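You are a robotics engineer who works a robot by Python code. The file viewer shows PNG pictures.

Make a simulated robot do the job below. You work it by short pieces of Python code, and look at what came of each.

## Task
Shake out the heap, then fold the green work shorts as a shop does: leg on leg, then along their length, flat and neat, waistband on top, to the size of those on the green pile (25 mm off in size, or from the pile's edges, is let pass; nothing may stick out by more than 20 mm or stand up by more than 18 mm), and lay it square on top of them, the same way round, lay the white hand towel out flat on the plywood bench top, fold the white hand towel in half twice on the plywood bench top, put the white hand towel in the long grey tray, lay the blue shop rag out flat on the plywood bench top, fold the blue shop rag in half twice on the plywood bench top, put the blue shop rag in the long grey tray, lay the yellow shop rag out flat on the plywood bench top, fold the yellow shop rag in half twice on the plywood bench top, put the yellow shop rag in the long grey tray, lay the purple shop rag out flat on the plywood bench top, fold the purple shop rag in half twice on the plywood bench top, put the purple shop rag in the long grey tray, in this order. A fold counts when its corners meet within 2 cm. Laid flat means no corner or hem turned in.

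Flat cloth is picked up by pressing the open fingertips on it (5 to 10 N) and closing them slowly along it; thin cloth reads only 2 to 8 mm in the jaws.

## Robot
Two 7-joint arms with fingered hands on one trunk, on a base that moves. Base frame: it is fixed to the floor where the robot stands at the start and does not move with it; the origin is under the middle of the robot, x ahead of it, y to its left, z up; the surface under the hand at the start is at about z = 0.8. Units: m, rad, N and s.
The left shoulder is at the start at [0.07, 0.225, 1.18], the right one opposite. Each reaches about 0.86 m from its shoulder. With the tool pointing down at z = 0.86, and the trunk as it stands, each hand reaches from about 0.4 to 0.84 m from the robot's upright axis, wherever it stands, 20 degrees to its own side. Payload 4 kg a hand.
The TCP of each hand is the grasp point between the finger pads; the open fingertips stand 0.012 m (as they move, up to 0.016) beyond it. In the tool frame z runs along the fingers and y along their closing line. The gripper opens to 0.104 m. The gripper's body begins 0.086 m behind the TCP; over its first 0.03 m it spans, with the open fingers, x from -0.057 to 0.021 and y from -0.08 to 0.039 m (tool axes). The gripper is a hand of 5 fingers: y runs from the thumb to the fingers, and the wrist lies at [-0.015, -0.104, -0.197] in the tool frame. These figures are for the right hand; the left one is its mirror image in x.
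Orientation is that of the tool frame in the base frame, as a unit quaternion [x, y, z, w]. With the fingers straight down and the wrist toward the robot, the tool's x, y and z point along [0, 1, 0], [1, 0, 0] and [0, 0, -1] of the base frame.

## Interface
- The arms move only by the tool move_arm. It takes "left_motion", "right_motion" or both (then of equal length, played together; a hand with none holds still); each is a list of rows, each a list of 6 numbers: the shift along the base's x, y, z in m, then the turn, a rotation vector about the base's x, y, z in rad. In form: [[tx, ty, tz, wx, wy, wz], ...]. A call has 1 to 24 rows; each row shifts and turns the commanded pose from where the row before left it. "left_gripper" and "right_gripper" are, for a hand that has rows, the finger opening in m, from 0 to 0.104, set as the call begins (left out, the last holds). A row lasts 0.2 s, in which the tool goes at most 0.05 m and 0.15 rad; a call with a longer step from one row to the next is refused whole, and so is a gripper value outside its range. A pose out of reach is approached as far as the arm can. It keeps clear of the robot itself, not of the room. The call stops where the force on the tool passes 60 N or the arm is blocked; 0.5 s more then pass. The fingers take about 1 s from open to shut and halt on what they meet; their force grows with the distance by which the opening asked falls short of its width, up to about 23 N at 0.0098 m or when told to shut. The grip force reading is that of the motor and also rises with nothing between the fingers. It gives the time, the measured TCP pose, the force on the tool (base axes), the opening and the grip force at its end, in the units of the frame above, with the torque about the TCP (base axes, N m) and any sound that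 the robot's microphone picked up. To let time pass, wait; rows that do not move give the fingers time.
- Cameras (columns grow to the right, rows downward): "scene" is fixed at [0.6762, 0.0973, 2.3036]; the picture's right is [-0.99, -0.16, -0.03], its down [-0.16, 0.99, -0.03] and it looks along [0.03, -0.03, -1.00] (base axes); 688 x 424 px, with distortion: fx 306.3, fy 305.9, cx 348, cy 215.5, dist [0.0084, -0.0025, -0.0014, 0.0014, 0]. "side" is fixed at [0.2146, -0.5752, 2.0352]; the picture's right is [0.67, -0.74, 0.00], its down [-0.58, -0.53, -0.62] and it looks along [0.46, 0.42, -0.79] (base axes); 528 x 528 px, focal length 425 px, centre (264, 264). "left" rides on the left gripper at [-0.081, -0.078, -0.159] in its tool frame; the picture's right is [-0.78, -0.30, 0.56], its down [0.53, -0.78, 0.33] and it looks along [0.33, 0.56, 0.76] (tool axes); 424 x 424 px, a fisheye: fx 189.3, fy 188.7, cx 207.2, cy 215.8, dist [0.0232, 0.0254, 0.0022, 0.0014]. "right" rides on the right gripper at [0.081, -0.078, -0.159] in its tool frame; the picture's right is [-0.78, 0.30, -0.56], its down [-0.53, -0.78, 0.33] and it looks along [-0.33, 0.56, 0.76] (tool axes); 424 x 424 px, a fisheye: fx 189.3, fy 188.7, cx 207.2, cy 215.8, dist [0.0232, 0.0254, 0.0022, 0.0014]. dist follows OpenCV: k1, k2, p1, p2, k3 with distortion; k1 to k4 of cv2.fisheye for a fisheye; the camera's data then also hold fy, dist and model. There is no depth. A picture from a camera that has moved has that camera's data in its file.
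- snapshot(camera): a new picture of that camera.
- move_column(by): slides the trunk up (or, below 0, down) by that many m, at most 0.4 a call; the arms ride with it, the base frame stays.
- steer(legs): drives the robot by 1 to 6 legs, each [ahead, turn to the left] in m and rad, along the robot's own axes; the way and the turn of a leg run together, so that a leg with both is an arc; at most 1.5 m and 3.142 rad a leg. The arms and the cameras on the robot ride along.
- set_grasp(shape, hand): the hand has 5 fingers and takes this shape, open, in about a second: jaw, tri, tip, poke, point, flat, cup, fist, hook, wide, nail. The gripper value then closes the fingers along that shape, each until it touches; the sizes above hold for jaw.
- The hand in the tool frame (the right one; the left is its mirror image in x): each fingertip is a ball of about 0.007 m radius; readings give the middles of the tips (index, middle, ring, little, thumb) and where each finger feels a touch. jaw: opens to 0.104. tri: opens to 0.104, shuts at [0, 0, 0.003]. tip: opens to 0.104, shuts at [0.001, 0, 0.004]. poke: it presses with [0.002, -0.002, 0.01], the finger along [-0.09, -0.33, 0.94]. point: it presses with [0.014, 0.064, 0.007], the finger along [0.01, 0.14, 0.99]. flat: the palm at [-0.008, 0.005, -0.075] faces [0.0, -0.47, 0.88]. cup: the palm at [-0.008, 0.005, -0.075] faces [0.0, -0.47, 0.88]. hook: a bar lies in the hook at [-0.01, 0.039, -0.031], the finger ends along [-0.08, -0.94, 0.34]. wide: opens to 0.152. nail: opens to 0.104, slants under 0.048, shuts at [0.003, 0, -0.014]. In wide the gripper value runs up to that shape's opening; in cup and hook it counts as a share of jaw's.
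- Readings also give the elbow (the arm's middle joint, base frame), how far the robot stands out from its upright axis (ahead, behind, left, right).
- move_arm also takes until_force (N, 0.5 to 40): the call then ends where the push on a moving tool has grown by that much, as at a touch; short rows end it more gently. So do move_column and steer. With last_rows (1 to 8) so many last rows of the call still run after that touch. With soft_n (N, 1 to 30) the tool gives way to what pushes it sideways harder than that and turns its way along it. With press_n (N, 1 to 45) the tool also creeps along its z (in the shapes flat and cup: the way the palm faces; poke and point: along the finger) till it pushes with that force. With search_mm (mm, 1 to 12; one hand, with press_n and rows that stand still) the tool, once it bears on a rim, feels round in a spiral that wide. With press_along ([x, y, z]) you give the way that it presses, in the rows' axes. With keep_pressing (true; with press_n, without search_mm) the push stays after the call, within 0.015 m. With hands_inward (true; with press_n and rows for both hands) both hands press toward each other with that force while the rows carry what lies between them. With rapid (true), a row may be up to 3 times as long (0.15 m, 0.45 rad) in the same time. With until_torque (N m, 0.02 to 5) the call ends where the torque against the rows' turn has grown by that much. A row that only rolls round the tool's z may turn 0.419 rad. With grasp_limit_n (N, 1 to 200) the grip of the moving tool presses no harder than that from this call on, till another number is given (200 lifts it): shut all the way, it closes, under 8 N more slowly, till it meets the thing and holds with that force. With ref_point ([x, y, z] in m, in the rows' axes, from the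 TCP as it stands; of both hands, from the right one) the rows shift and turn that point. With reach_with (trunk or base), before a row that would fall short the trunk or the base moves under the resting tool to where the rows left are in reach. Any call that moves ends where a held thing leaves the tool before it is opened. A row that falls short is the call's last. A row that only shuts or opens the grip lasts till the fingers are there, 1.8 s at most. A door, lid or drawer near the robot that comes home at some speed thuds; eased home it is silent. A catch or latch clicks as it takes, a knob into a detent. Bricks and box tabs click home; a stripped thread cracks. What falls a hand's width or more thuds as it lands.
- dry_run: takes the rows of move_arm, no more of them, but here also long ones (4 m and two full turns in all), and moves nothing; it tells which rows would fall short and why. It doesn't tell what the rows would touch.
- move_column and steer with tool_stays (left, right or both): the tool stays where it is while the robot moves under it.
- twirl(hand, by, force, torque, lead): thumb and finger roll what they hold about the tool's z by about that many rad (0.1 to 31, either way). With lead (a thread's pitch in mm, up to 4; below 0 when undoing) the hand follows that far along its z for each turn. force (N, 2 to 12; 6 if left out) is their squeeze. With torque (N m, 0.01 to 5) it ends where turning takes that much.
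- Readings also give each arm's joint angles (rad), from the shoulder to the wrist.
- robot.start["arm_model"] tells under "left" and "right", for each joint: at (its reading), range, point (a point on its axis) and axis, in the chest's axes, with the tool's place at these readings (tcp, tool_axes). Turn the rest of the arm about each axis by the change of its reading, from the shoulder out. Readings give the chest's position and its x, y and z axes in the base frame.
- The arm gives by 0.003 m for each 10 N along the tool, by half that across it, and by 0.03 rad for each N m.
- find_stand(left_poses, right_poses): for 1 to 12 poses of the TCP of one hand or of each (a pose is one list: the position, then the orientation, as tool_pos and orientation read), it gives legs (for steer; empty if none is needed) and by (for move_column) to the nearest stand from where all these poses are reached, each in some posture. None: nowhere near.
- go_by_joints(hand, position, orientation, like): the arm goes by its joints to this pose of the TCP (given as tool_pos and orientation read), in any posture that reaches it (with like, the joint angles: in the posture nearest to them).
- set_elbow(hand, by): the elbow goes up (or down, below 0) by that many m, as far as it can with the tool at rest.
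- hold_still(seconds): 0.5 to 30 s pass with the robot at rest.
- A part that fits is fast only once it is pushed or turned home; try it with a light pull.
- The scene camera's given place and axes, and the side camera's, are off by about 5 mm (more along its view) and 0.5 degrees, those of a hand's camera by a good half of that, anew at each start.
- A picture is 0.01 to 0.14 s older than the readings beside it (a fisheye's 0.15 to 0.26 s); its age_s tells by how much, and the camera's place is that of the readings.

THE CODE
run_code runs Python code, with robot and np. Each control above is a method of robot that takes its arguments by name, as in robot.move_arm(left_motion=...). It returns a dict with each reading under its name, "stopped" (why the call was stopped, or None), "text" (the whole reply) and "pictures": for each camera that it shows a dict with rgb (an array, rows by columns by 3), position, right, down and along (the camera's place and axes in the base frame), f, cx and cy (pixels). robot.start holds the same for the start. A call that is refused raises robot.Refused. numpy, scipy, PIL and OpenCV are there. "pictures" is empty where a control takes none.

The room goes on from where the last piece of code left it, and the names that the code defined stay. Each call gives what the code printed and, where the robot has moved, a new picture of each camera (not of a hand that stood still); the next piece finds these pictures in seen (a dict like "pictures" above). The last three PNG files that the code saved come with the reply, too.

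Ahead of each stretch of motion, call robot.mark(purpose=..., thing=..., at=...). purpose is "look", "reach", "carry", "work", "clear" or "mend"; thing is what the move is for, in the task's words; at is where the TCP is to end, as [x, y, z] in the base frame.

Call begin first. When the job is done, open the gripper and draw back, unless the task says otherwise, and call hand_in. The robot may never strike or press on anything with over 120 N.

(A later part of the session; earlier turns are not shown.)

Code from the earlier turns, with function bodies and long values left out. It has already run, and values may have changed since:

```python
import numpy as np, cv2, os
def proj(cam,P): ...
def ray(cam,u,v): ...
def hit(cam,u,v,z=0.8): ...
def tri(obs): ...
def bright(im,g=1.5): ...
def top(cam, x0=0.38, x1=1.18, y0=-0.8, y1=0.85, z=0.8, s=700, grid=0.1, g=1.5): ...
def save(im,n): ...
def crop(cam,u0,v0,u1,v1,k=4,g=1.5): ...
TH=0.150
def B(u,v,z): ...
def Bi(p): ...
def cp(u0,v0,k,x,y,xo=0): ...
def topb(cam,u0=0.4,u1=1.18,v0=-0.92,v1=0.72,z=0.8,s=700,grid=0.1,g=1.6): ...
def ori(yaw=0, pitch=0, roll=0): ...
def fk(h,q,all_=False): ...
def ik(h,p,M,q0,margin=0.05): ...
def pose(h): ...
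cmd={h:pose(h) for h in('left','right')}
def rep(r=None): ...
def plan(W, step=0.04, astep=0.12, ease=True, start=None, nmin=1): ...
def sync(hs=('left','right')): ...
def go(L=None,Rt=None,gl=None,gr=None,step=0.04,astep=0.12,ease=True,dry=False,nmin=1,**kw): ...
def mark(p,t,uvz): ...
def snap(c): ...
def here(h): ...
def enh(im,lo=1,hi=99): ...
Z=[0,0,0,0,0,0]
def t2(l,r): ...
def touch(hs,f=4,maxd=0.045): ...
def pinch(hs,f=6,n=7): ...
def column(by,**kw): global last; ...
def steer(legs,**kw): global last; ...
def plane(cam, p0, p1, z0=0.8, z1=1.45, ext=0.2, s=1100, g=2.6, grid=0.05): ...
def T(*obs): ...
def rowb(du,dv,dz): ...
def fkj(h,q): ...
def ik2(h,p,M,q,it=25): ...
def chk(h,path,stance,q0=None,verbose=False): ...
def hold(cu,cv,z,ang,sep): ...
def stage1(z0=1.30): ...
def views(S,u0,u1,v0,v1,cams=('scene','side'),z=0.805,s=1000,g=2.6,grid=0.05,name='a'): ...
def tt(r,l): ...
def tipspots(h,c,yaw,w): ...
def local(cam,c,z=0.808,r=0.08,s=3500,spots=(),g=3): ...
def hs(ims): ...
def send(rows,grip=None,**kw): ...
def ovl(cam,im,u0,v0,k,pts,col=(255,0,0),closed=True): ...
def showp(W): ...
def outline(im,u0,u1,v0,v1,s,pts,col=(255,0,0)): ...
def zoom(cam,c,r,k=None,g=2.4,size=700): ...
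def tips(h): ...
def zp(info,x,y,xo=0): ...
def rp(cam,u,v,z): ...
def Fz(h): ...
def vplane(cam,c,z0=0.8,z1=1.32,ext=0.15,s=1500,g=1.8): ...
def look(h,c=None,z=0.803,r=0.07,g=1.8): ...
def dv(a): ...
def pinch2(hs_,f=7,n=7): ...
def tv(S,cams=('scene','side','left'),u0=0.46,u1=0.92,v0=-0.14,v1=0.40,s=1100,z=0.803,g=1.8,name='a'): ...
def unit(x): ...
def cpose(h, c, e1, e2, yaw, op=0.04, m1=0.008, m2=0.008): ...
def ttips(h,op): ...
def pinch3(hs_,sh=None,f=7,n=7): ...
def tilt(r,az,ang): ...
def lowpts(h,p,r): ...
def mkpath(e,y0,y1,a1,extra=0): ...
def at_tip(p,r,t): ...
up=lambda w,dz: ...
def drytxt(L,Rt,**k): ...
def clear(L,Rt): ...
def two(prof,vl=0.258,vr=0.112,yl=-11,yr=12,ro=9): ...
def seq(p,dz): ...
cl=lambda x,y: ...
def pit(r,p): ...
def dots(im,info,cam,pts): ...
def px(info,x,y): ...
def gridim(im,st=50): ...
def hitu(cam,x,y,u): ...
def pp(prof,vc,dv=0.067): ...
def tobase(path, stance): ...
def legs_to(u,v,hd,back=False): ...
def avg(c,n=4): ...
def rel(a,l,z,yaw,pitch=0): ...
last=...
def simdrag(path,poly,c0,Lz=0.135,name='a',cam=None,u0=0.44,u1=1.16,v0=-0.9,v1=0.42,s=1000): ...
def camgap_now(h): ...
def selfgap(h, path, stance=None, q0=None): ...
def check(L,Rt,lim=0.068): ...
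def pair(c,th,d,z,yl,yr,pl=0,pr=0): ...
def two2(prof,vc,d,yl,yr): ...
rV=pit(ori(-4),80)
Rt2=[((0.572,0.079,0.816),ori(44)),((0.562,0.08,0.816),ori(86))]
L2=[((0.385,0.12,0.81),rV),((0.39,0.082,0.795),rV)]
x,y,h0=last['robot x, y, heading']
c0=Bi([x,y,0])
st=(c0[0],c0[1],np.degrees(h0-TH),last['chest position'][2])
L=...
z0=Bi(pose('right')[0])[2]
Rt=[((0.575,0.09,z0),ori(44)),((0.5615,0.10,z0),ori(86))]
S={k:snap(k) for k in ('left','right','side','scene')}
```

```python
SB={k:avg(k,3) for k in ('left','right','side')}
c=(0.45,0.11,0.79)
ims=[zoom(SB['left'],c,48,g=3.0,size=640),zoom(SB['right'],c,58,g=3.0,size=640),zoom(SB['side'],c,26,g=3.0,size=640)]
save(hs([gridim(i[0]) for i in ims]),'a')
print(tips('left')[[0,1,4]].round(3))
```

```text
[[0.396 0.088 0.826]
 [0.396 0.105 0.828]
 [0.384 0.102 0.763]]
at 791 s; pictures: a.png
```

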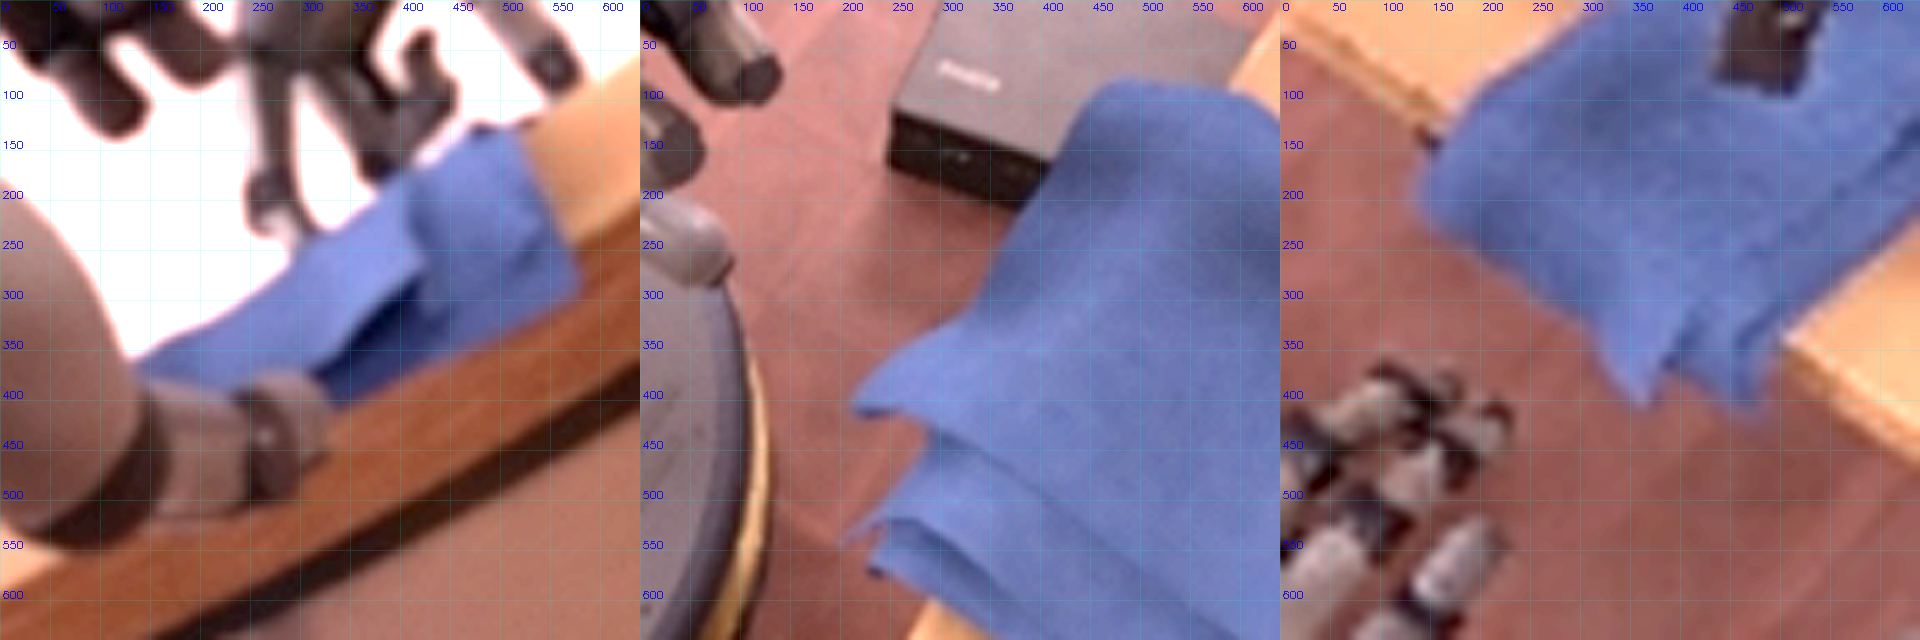

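```python
i1,i2,i3=[i[1] for i in ims]
print('bottom corner',T((SB['left'],*px(i1,580,283)),(SB['right'],*px(i2,228,572))))
print('top corner',T((SB['left'],*px(i1,540,222)),(SB['right'],*px(i2,205,540))))
print('rib',T((SB['left'],*px(i1,425,272)),(SB['right'],*px(i2,212,408))))
for x,y in [(450,355),(340,408)]: print([hitu(SB['left'],*px(i1,x,y),u).round(3).tolist() for u in (0.44,0.45,0.46)])
for z in (0.765,0.78): print(Bi(hit(SB['right'],*px(i2,450,100),z)).round(3),Bi(hit(SB['side'],*px(i3,138,210),z)).round(3))
```

```text
bottom corner (array([0.4558, 0.0647, 0.7705]), array([0.0013, 0.0013]))
top corner (array([0.4513, 0.0646, 0.7841]), array([0.0016, 0.0016]))
rib (array([0.441 , 0.0857, 0.7865]), array([0.0012, 0.0012]))
[[0.44, 0.088, 0.77], [0.45, 0.091, 0.771], [0.46, 0.094, 0.773]]
[[0.44, 0.112, 0.773], [0.45, 0.116, 0.774], [0.46, 0.12, 0.775]]
[0.441 0.189 0.765] [0.452 0.192 0.765]
[0.443 0.178 0.78 ] [0.448 0.182 0.78 ]
at 791 s; pictures: none, as the robot has not moved
```

```python
sync(('right',));z0=Bi(pose('right')[0])[2]
Rt=[((0.585,0.098,z0),ori(93))]
if check(None,Rt): go(Rt=Rt,step=0.008,astep=0.05,press_n=3)
L=[((0.42,0.108,0.80),rV),((0.451,0.112,0.801),rV)]
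if check(L,None): go(L,gl=0.036,step=0.02)
rep();print(tips('left')[[0,1,4]].round(4).tolist())
SB={k:avg(k,2) for k in ('left','right','side')}
c=(0.45,0.11,0.795)
ims=[zoom(SB['left'],c,58,g=3.0,size=640),zoom(SB['right'],c,58,g=3.0,size=640),zoom(SB['side'],c,26,g=3.0,size=640)]
save(hs([gridim(i[0]) for i in ims]),'a')
```

```text
every row is in reach | right cam/forearm [0.101] | hands 0.140
every row is in reach | left cam/forearm [0.107, 0.107] | hands 0.093
t 793.4 stopped None base [0.0423, 0.0795, 0.144] chest z 1.2277
  left uvz [0.4506 0.1112 0.7998] yaw -23 z [ 0.99 -0.   -0.17] F [-0.4, -0.1, 0.5] w 0.0357 g 0.0 q [ 0.14  0.31 -1.42  1.3  -1.91 -1.58  2.11] el [0.17 0.38 0.91]
  right uvz [0.5831 0.1011 0.8123] yaw 93 z [-0.  0. -1.] F [-0.8, -0.4, 3.3] w 0.0593 g 0.4 q [ 1.13  0.3  -1.54  1.2   1.74 -0.87 -0.94] el [ 0.41 -0.23  1.09]
[[0.458, 0.1002, 0.8228], [0.4588, 0.1183, 0.8244], [0.4488, 0.1133, 0.7737]]
at 793 s; pictures: scene, right, left, side, a.png
```

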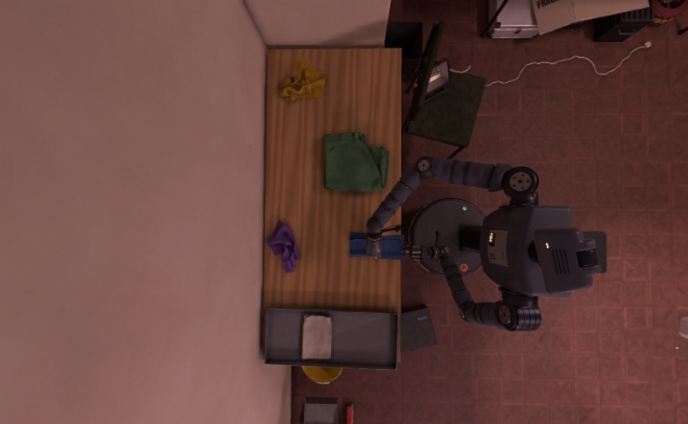

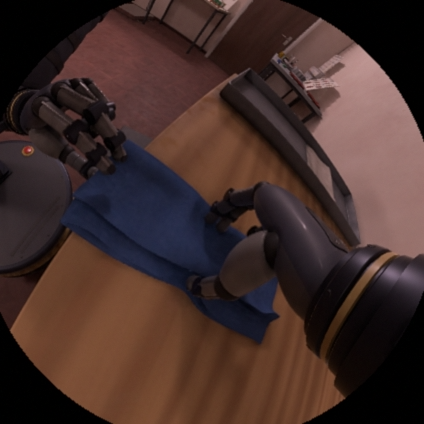

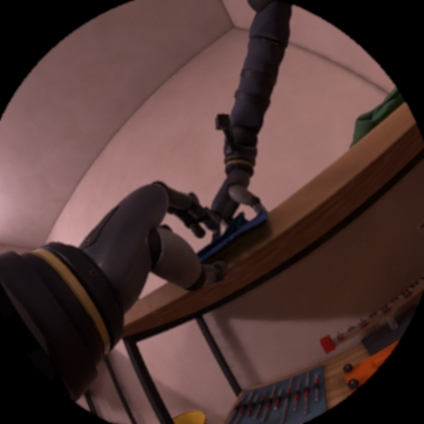

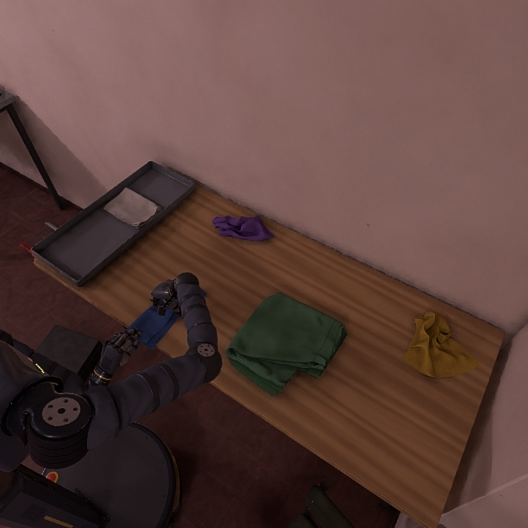

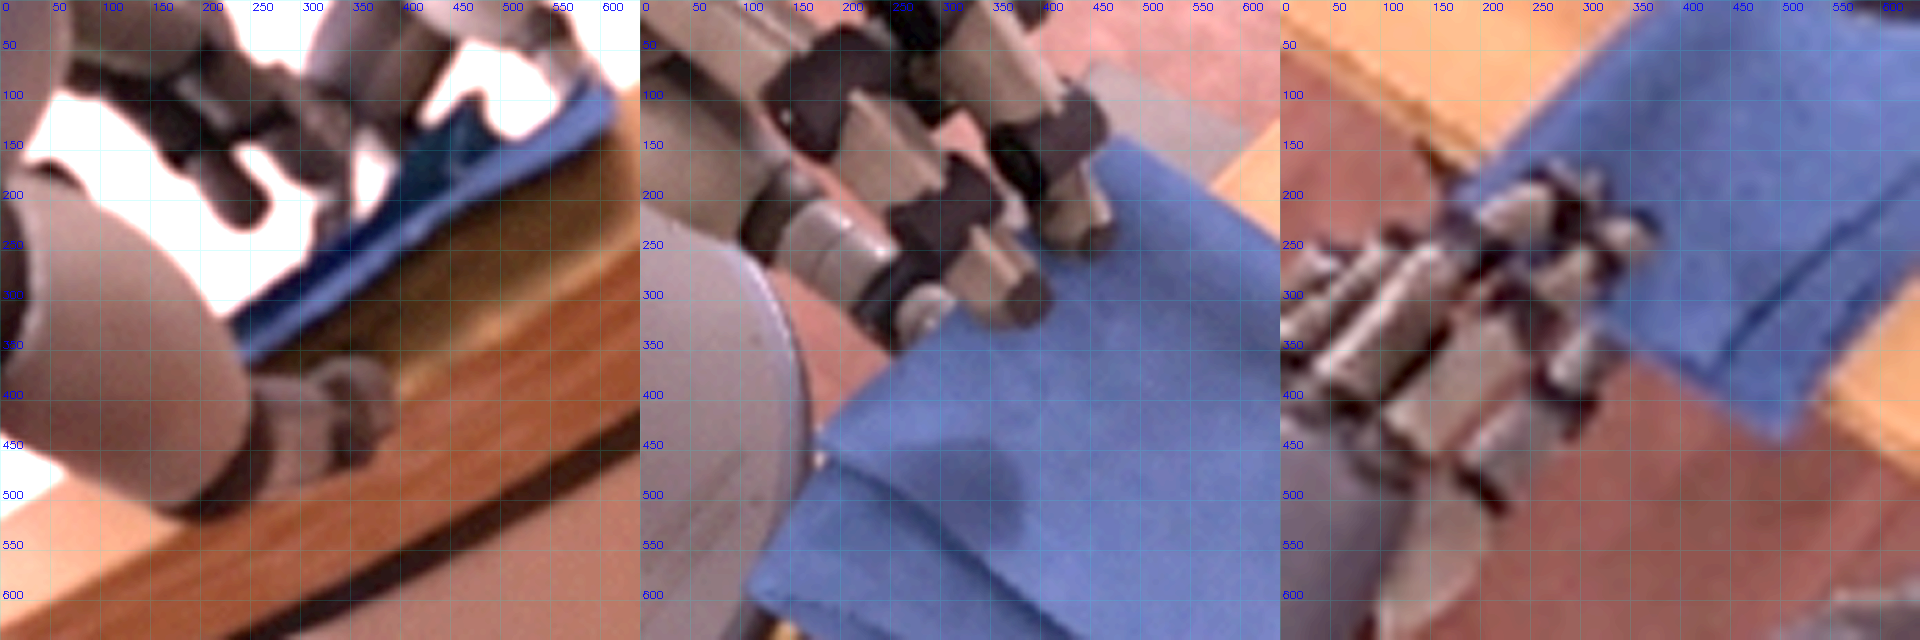

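```python
go(L=[((0.4515,0.112,0.8165),rV)],step=0.012)
sync(('right',));send({'right':[rowb(-0.006,0,0),rowb(-0.006,0,0),rowb(-0.005,0,0)]},press_n=3)
cam=snap('left');a=zoom(cam,(0.45,0.11,0.8),58,g=3.0,size=640)[0]
cam=snap('right');b=zoom(cam,(0.45,0.11,0.8),58,g=3.0,size=640)[0]
save(hs([a,b,topb(cam,0.40,0.56,0.03,0.2,z=0.803,s=4000,grid=0.02,g=2.8)]),'a')
rep();print(tips('left')[[0,1,4]].round(4).tolist())
```

```text
t 795.4 stopped None base [0.0424, 0.0795, 0.144] chest z 1.2277
  left uvz [0.4507 0.1112 0.8163] yaw -22 z [ 0.99  0.   -0.17] F [0.0, 0.2, 0.3] w 0.036 g 0.1 q [ 0.14  0.34 -1.42  1.38 -1.91 -1.56  2.07] el [0.17 0.39 0.91]
  right uvz [0.5679 0.1008 0.8124] yaw 93 z [ 0.  0. -1.] F [-0.1, 0.1, 3.3] w 0.0582 g 0.6 q [ 1.13  0.33 -1.56  1.28  1.69 -0.85 -0.87] el [ 0.41 -0.24  1.09]
[[0.4582, 0.1002, 0.8393], [0.4589, 0.1183, 0.8409], [0.4488, 0.1133, 0.7902]]
at 796 s; pictures: scene, right, left, side, a.png
```

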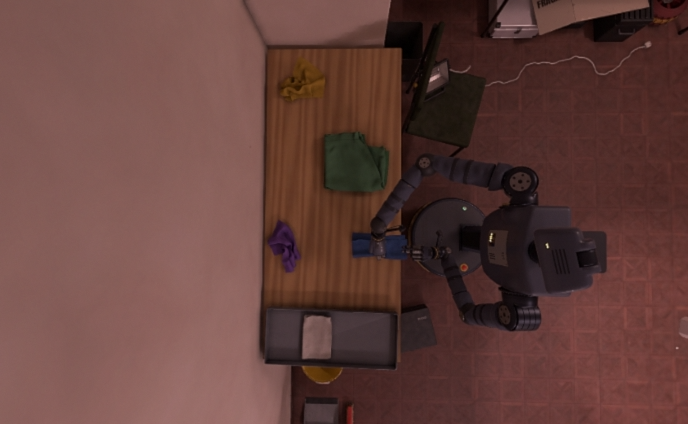

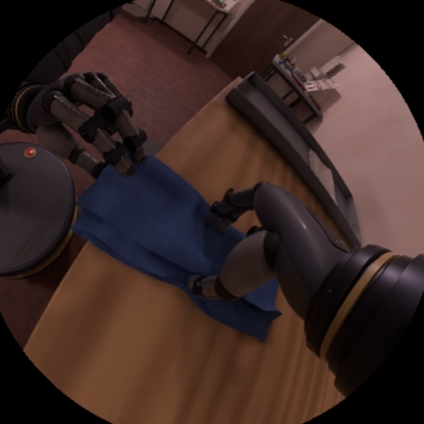

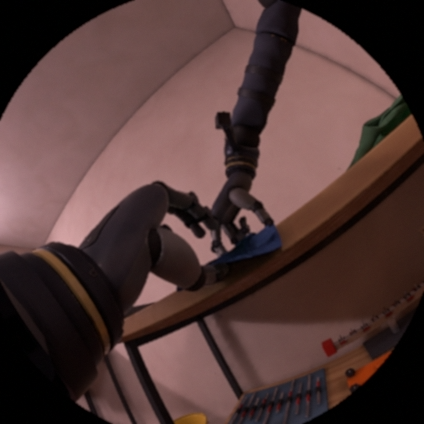

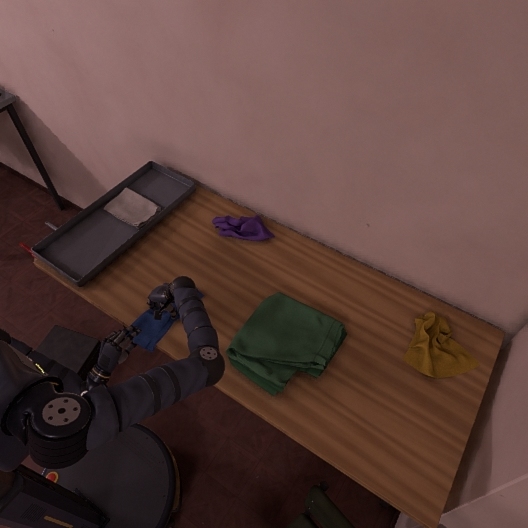

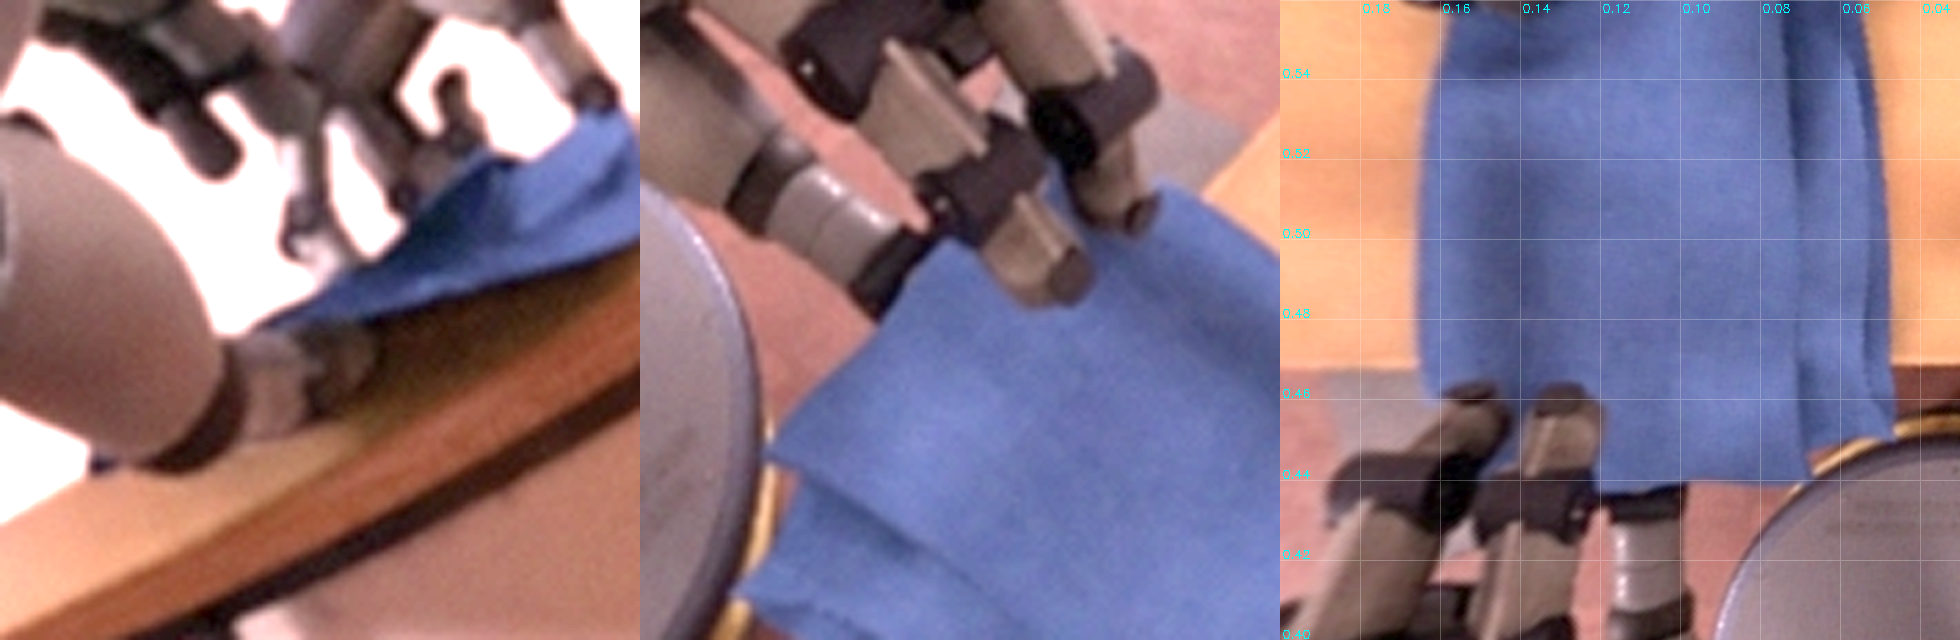

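```python
send({'right':[rowb(-0.007,0,0)]},press_n=3)
send({'left':[rowb(0,0,-0.004),rowb(0,0,-0.005),Z,Z,Z,Z]},{'left':0.0})
print(last['left_width'],last['left_finger_force'],tips('left')[[0,1,4]].round(4).tolist())
sync(('right',));pr=Bi(pose('right')[0])
Rt=[((pr[0],pr[1],0.845),None),((0.60,0.0,0.87),ori(90)),((0.64,-0.05,0.875),ori(84))]
if check(None,Rt): go(Rt=Rt,gr=0.07,step=0.04)
rep()
S={k:snap(k) for k in ('left','right','side','scene')}
tv(S,cams=('scene','side','right'),u0=0.38,u1=0.74,v0=-0.05,v1=0.25,s=1800,g=2.6)
save(hs([zoom(S['left'],(0.45,0.11,0.8),58,g=3.0,size=640)[0],cv2.resize(bright(S['right']['rgb'],2.4),None,fx=1.51,fy=1.51)]),'b')
```

```text
0.0 0.1 [[0.4537, 0.1009, 0.8086], [0.4555, 0.1207, 0.8101], [0.4511, 0.1118, 0.7961]]
every row is in reach | right cam/forearm [0.103, 0.097, 0.093] | hands 0.070
t 799.8 stopped None base [0.0423, 0.0795, 0.144] chest z 1.2282
  left uvz [0.4493 0.1114 0.8073] yaw -22 z [ 0.99 -0.   -0.17] F [-1.5, -0.4, 0.5] w 0.0 g 23.2 q [ 0.14  0.32 -1.42  1.33 -1.91 -1.58  2.09] el [0.17 0.38 0.91]
  right uvz [ 0.6401 -0.0514  0.8729] yaw 84 z [-0.01  0.   -1.  ] F [0.5, 0.4, -0.3] w 0.0705 g 0.1 q [ 1.19  0.58 -1.41  1.22  1.84 -1.03 -1.04] el [ 0.39 -0.32  1.13]
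at 800 s; pictures: scene, right, left, side, a.png, b.png
```

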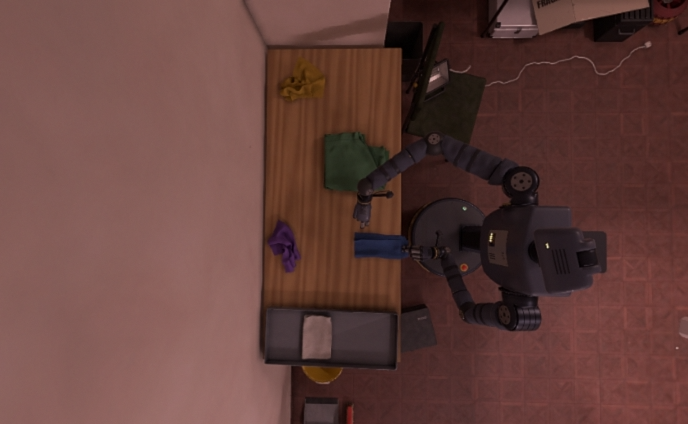

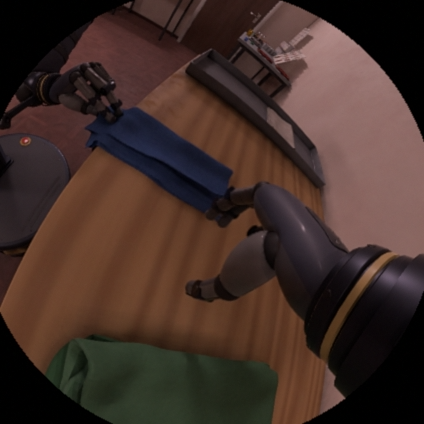

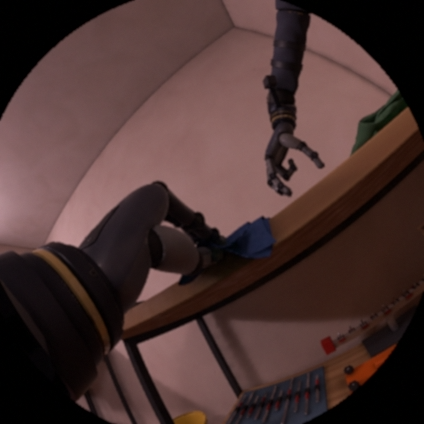

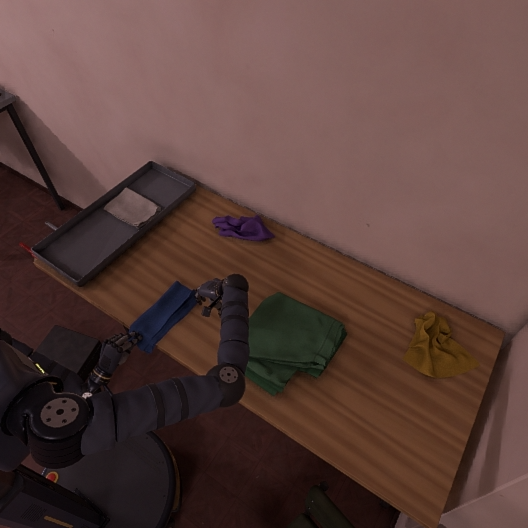

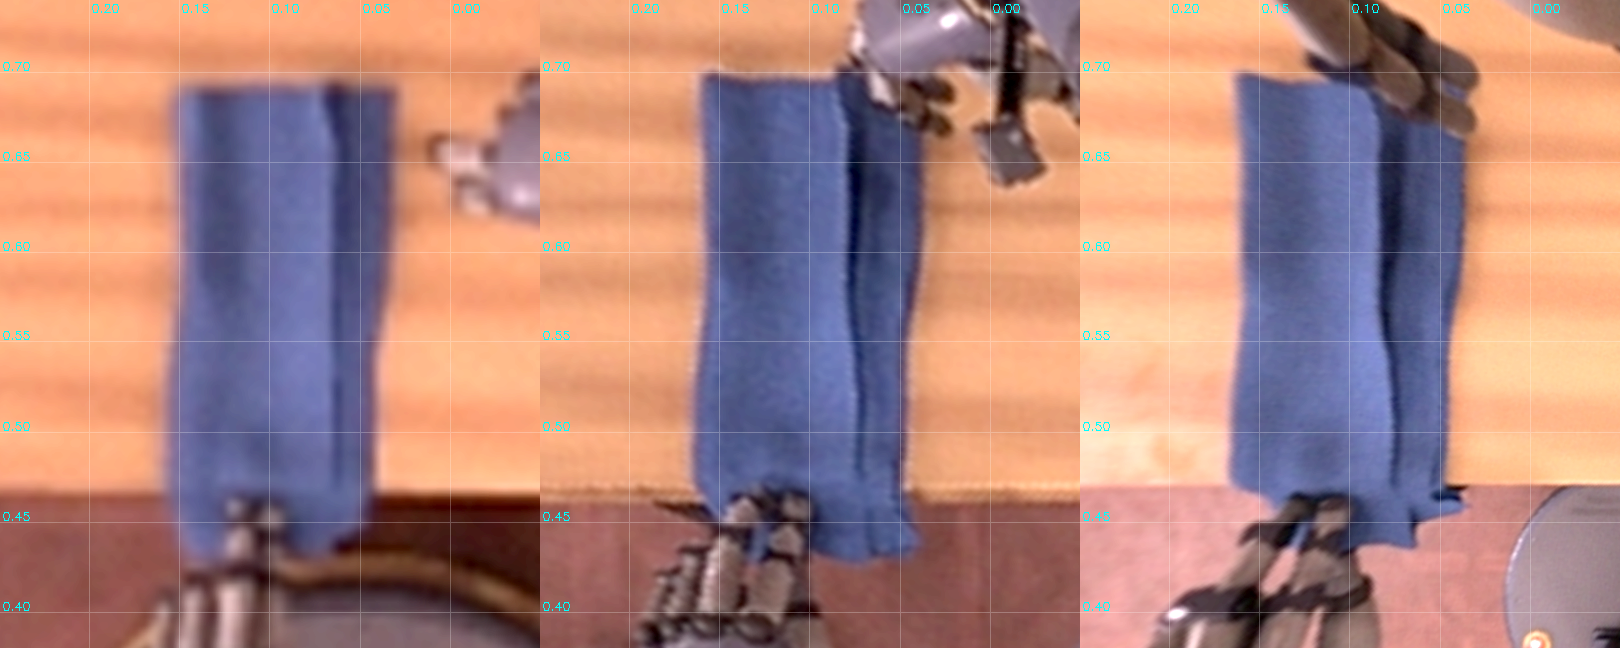

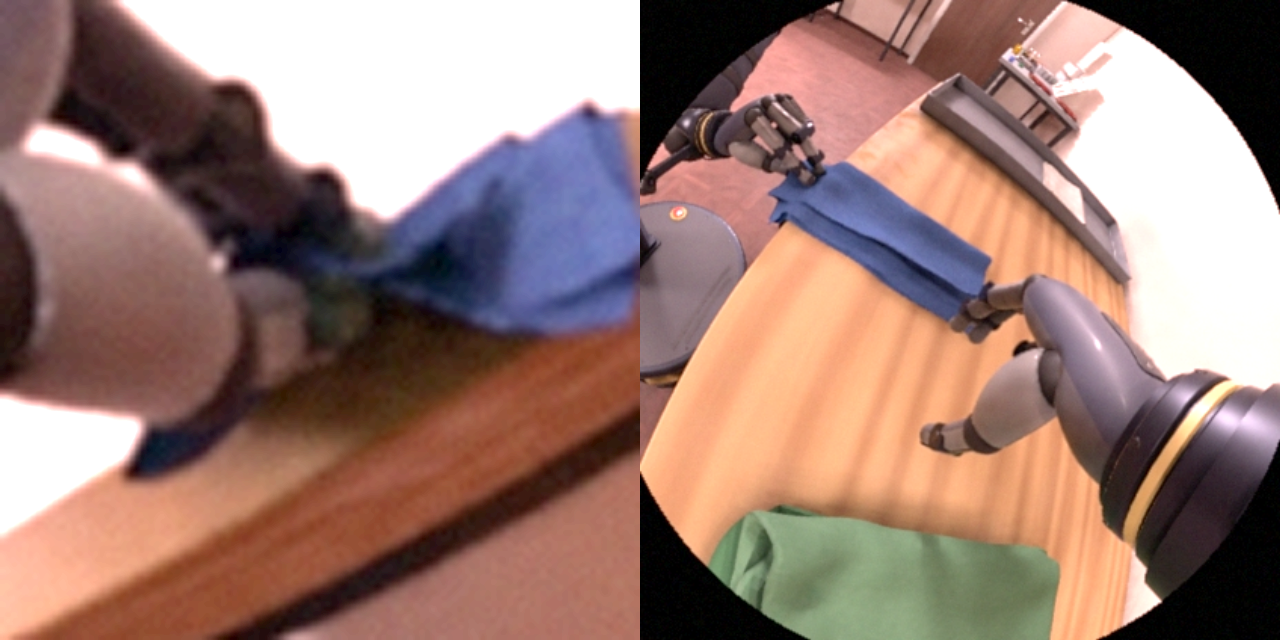

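```python
mark('work','blue shop rag',(0.662,0.10,0.828))
y0=-4
L=[((0.452,0.111,0.822),pit(ori(y0),75)),((0.47,0.11,0.845),pit(ori(y0),62)),((0.503,0.108,0.88),pit(ori(y0),42)),((0.535,0.106,0.907),pit(ori(y0),17)),((0.567,0.104,0.915),pit(ori(y0),-6)),((0.603,0.102,0.886),pit(ori(y0),-26)),((0.637,0.101,0.853),pit(ori(y0),-38))]
if check(L,None): go(L,step=0.022,astep=0.14)
rep()
S={k:snap(k) for k in ('left','right','side','scene')}
tv(S,cams=('scene','side','left','right'),u0=0.50,u1=0.76,v0=-0.02,v1=0.22,s=2000,g=2.6)
save(hs([cv2.resize(bright(S[k]['rgb'],2.4),None,fx=2,fy=2) for k in ('left','right')]),'b')
```

```text
every row is in reach | left cam/forearm [0.107, 0.107, 0.107, 0.107, 0.107, 0.107, 0.107] | hands 0.046
t 803.7 stopped None base [0.0423, 0.0795, 0.144] chest z 1.2276
  left uvz [0.6355 0.1002 0.8532] yaw -5 z [-0.62  0.01 -0.79] F [0.2, 0.5, -0.2] w 0.0 g 22.9 q [ 1.03  0.02 -0.87  0.84  0.76 -1.63  0.54] el [0.41 0.28 1.07]
  right uvz [ 0.64   -0.0516  0.8726] yaw 84 z [-0. -0. -1.] F [-0.5, 0.6, 0.6] w 0.0705 g 0.1 q [ 1.21  0.58 -1.44  1.22  1.87 -1.01 -1.05] el [ 0.39 -0.32  1.13]
at 804 s; pictures: scene, left, side, a.png, b.png
```

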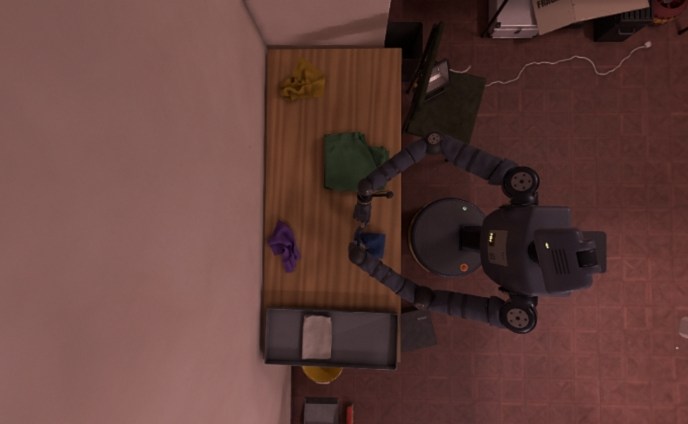

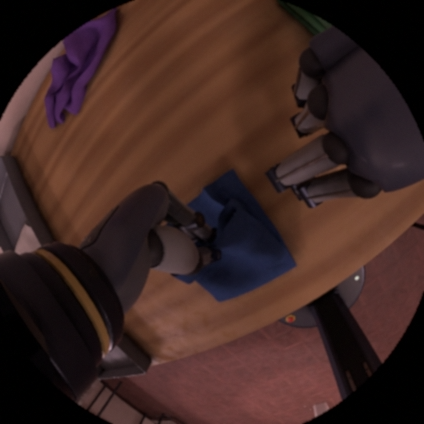

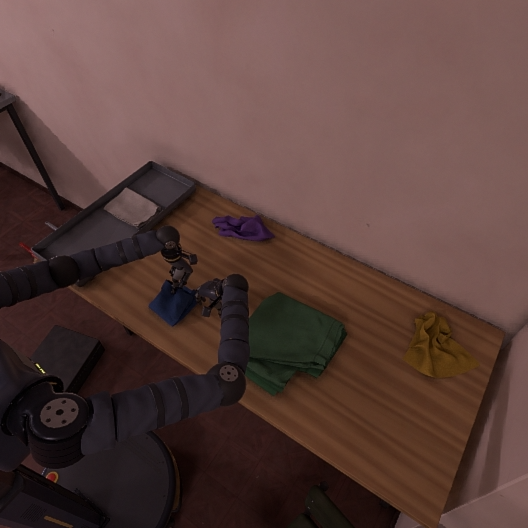

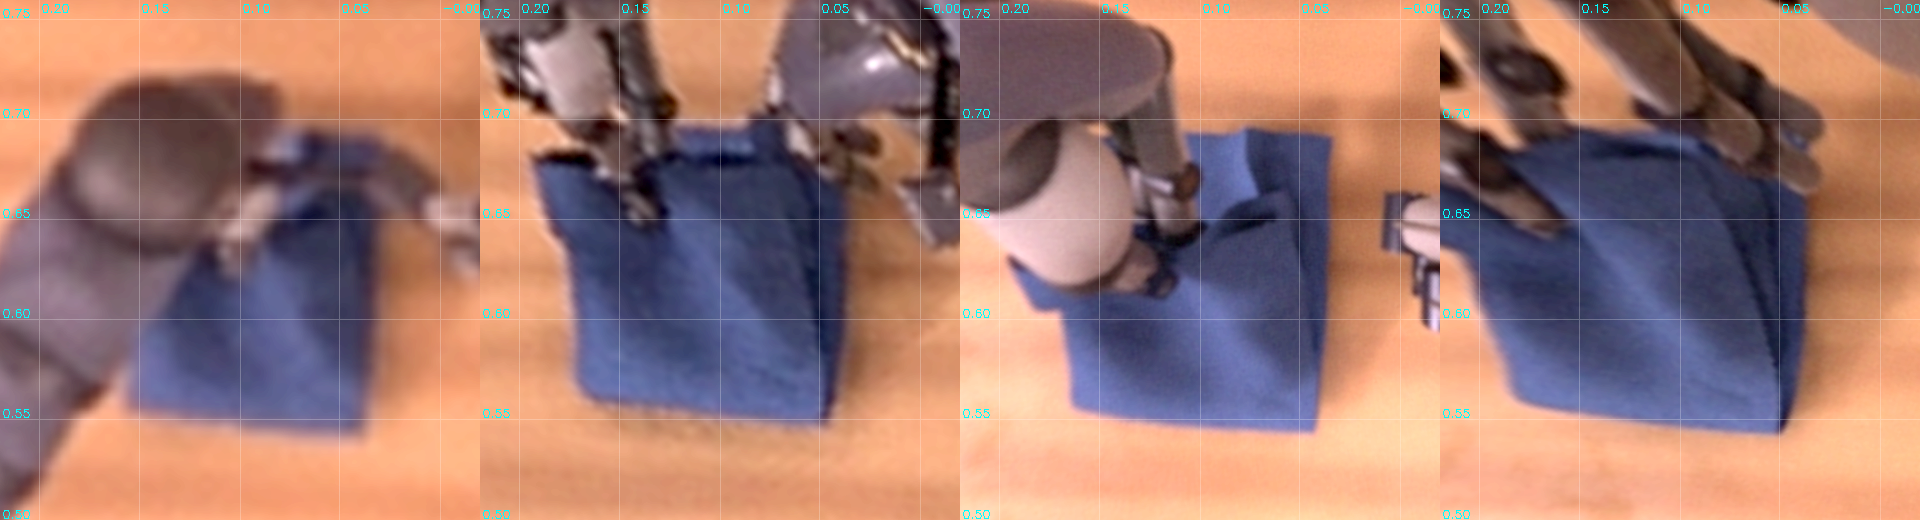

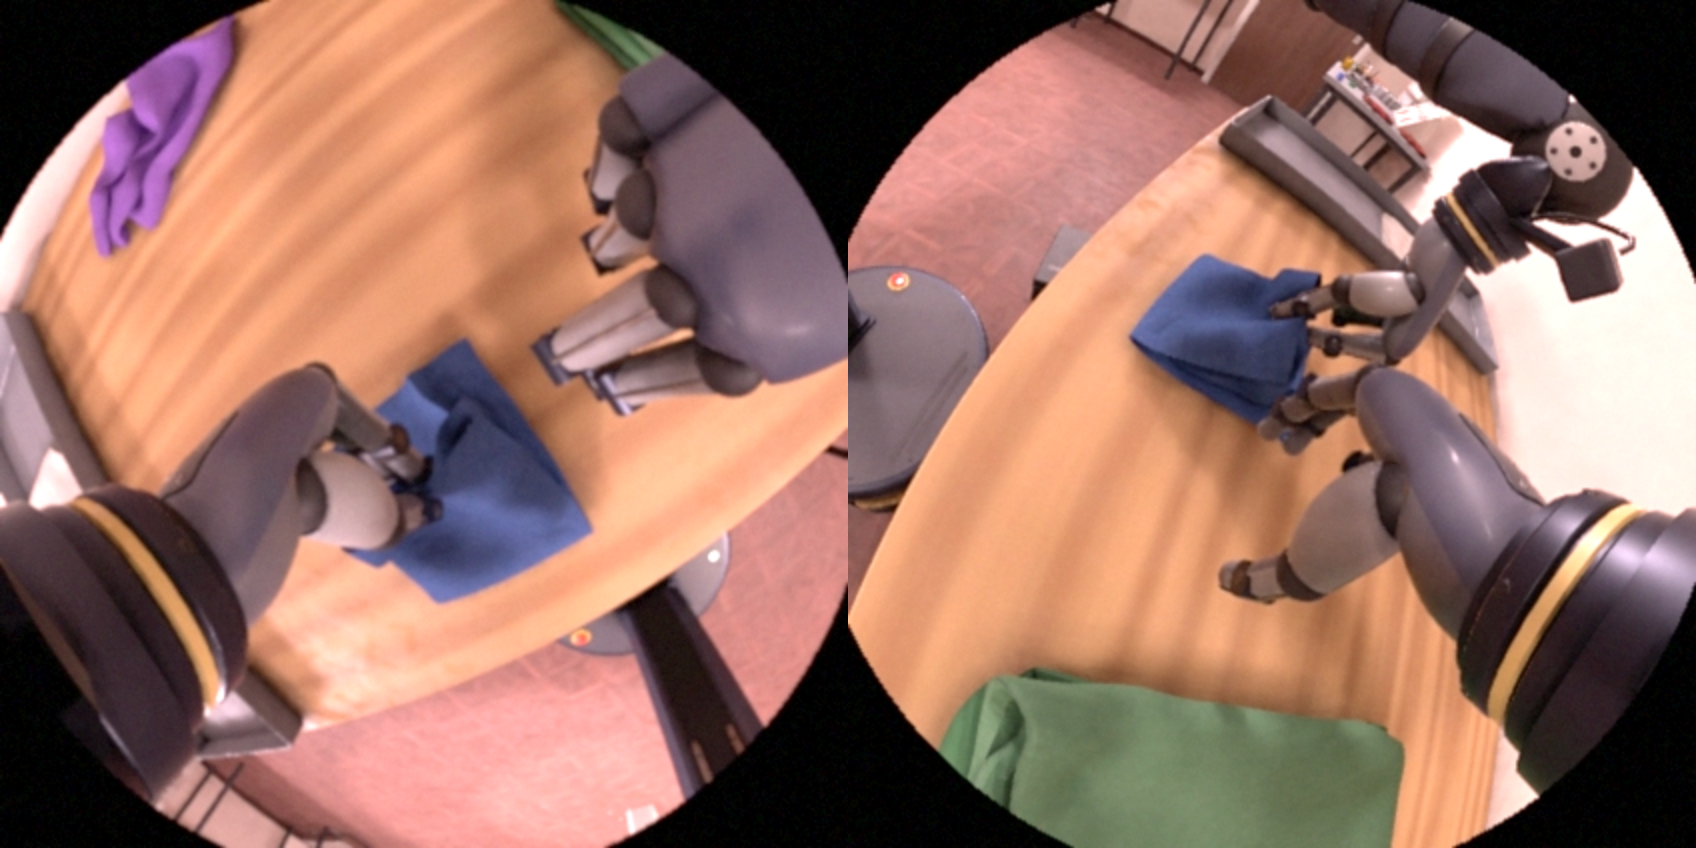

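```python
rep()
import inspect
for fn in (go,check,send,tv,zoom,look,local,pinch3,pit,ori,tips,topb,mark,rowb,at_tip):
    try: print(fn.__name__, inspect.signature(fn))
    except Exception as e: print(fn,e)
S={c:snap(c) for c in ('scene','side','left','right')}
ims=[zoom(S[c],(0.62,0.10,0.82),0.16,size=520)[0] for c in ('scene','side')]
save(hs(ims),'a')
ims=[zoom(S[c],(0.62,0.10,0.82),0.16,size=520)[0] for c in ('left','right')]
save(hs(ims),'b')
```

```text
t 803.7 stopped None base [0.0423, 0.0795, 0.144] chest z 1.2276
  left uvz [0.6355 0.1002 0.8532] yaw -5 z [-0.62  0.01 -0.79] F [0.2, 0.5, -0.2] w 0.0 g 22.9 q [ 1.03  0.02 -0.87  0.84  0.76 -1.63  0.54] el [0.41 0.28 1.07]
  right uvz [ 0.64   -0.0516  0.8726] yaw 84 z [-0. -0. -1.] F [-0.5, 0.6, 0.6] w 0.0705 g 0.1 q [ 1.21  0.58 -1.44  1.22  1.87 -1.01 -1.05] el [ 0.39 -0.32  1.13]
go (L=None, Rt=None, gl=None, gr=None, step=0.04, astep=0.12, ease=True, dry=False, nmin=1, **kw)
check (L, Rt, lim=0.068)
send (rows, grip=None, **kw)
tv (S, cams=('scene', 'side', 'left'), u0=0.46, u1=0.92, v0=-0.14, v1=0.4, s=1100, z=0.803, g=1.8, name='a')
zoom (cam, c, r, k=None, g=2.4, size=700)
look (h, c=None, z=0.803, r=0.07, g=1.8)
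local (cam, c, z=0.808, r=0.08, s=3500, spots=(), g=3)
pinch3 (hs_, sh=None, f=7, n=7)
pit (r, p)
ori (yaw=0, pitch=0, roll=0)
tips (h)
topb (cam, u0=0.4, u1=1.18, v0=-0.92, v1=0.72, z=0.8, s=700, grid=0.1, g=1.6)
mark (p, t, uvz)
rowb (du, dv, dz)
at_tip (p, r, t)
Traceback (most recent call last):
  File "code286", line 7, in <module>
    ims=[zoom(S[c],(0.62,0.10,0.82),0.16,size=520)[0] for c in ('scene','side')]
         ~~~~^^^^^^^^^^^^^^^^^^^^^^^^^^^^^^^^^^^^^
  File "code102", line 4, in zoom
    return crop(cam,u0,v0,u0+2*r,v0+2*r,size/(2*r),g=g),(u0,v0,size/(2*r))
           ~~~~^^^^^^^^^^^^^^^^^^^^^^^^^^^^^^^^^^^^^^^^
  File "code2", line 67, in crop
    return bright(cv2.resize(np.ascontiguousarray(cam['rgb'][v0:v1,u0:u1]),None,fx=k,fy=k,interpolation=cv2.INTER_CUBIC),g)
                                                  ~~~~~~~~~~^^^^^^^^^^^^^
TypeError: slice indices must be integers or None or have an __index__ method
at 804 s; pictures: none, as the robot has not moved
```

```python
ims=[zoom(S[c],(0.62,0.10,0.82),r,size=520,g=1.8)[0] for c,r in (('scene',36),('side',55))]
save(hs(ims),'a')
ims=[zoom(S[c],(0.62,0.10,0.82),r,size=600,g=1.8)[0] for c,r in (('left',150),('right',130))]
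save(hs(ims),'b')
tv(S,cams=('scene','side','right'),u0=0.48,u1=0.76,v0=-0.04,v1=0.24,s=1700,z=0.805,name='c')
print(tips('left'))
```

```text
[[0.63280437 0.08987288 0.85000172]
 [0.63488662 0.10816855 0.84677172]
 [0.67320224 0.12555133 0.90675707]
 [0.67617233 0.13604948 0.91076175]
 [0.62830229 0.10067866 0.8551734 ]]
at 804 s; pictures: a.png, b.png, c.png
```

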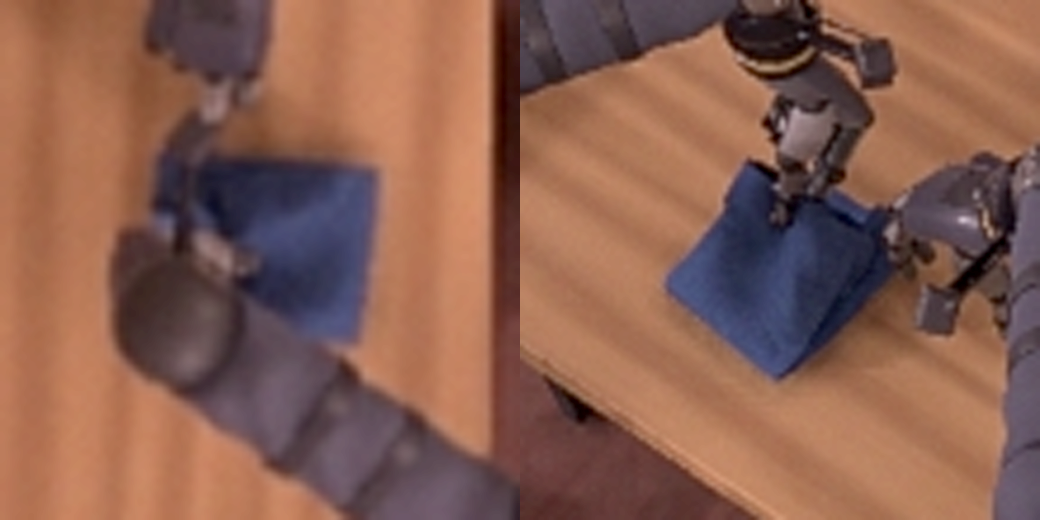

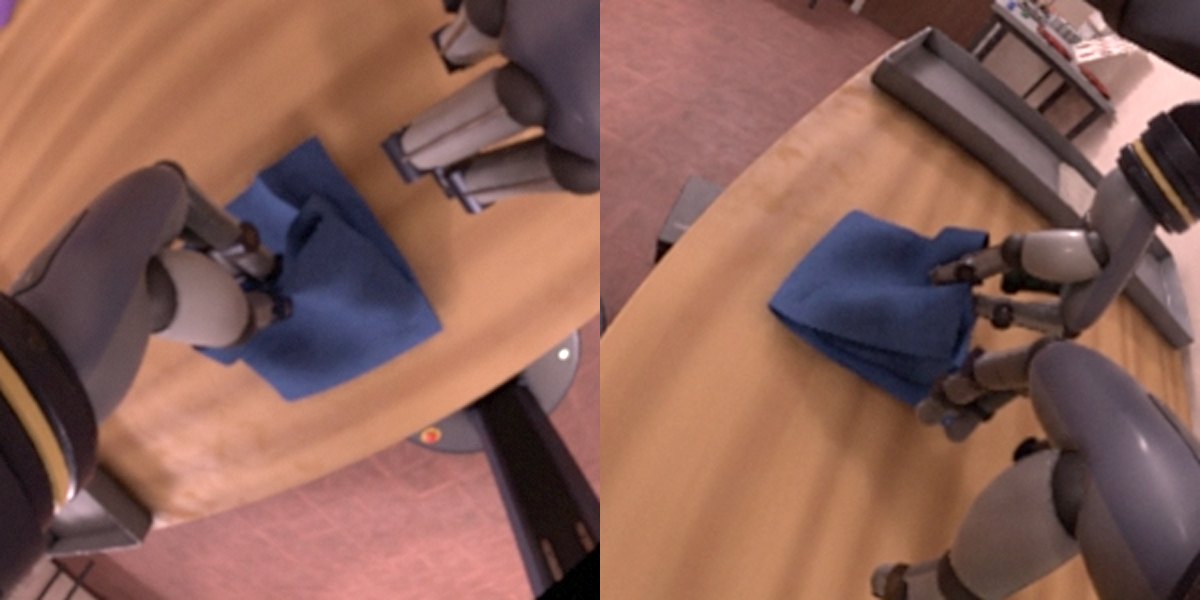

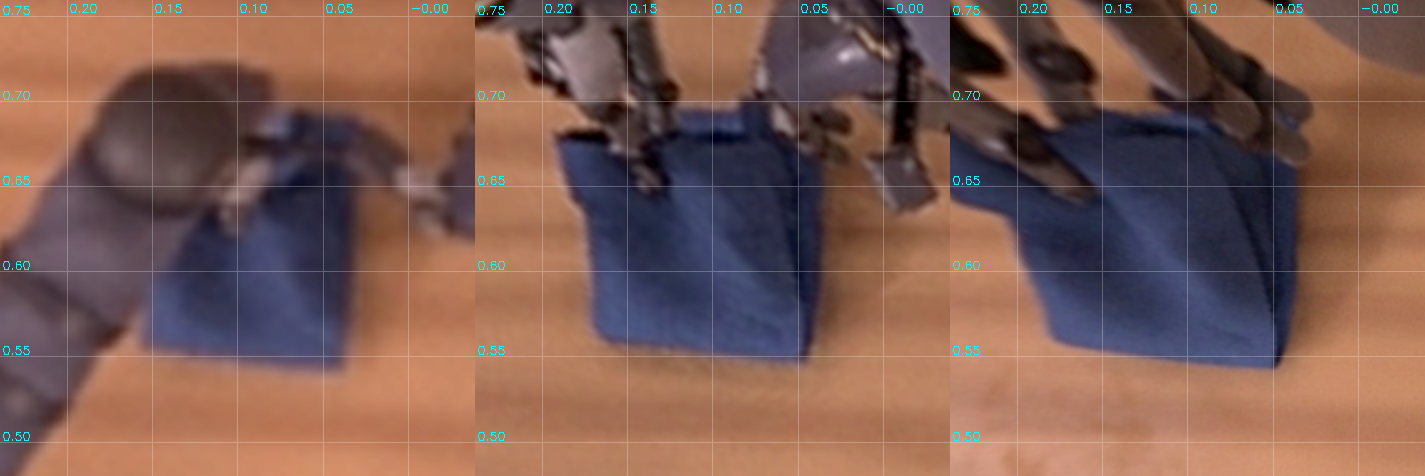

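```python
R_=avg('right',4); L_=avg('left',4); Sd=avg('side',4)
im1,i1=zoom(R_,(0.63,0.07,0.82),55,size=770,g=2.2)
im2,i2=zoom(L_,(0.64,0.07,0.82),55,size=770,g=2.2)
im3,i3=zoom(Sd,(0.63,0.09,0.82),35,size=770,g=2.2)
save(hs([im1,im2]),'a'); save(im3,'b')
print(i1,i2,i3)
```

```text
(143, 127, 7.0) (179, 168, 7.0) (143, 265, 11.0)
at 804 s; pictures: a.png, b.png
```

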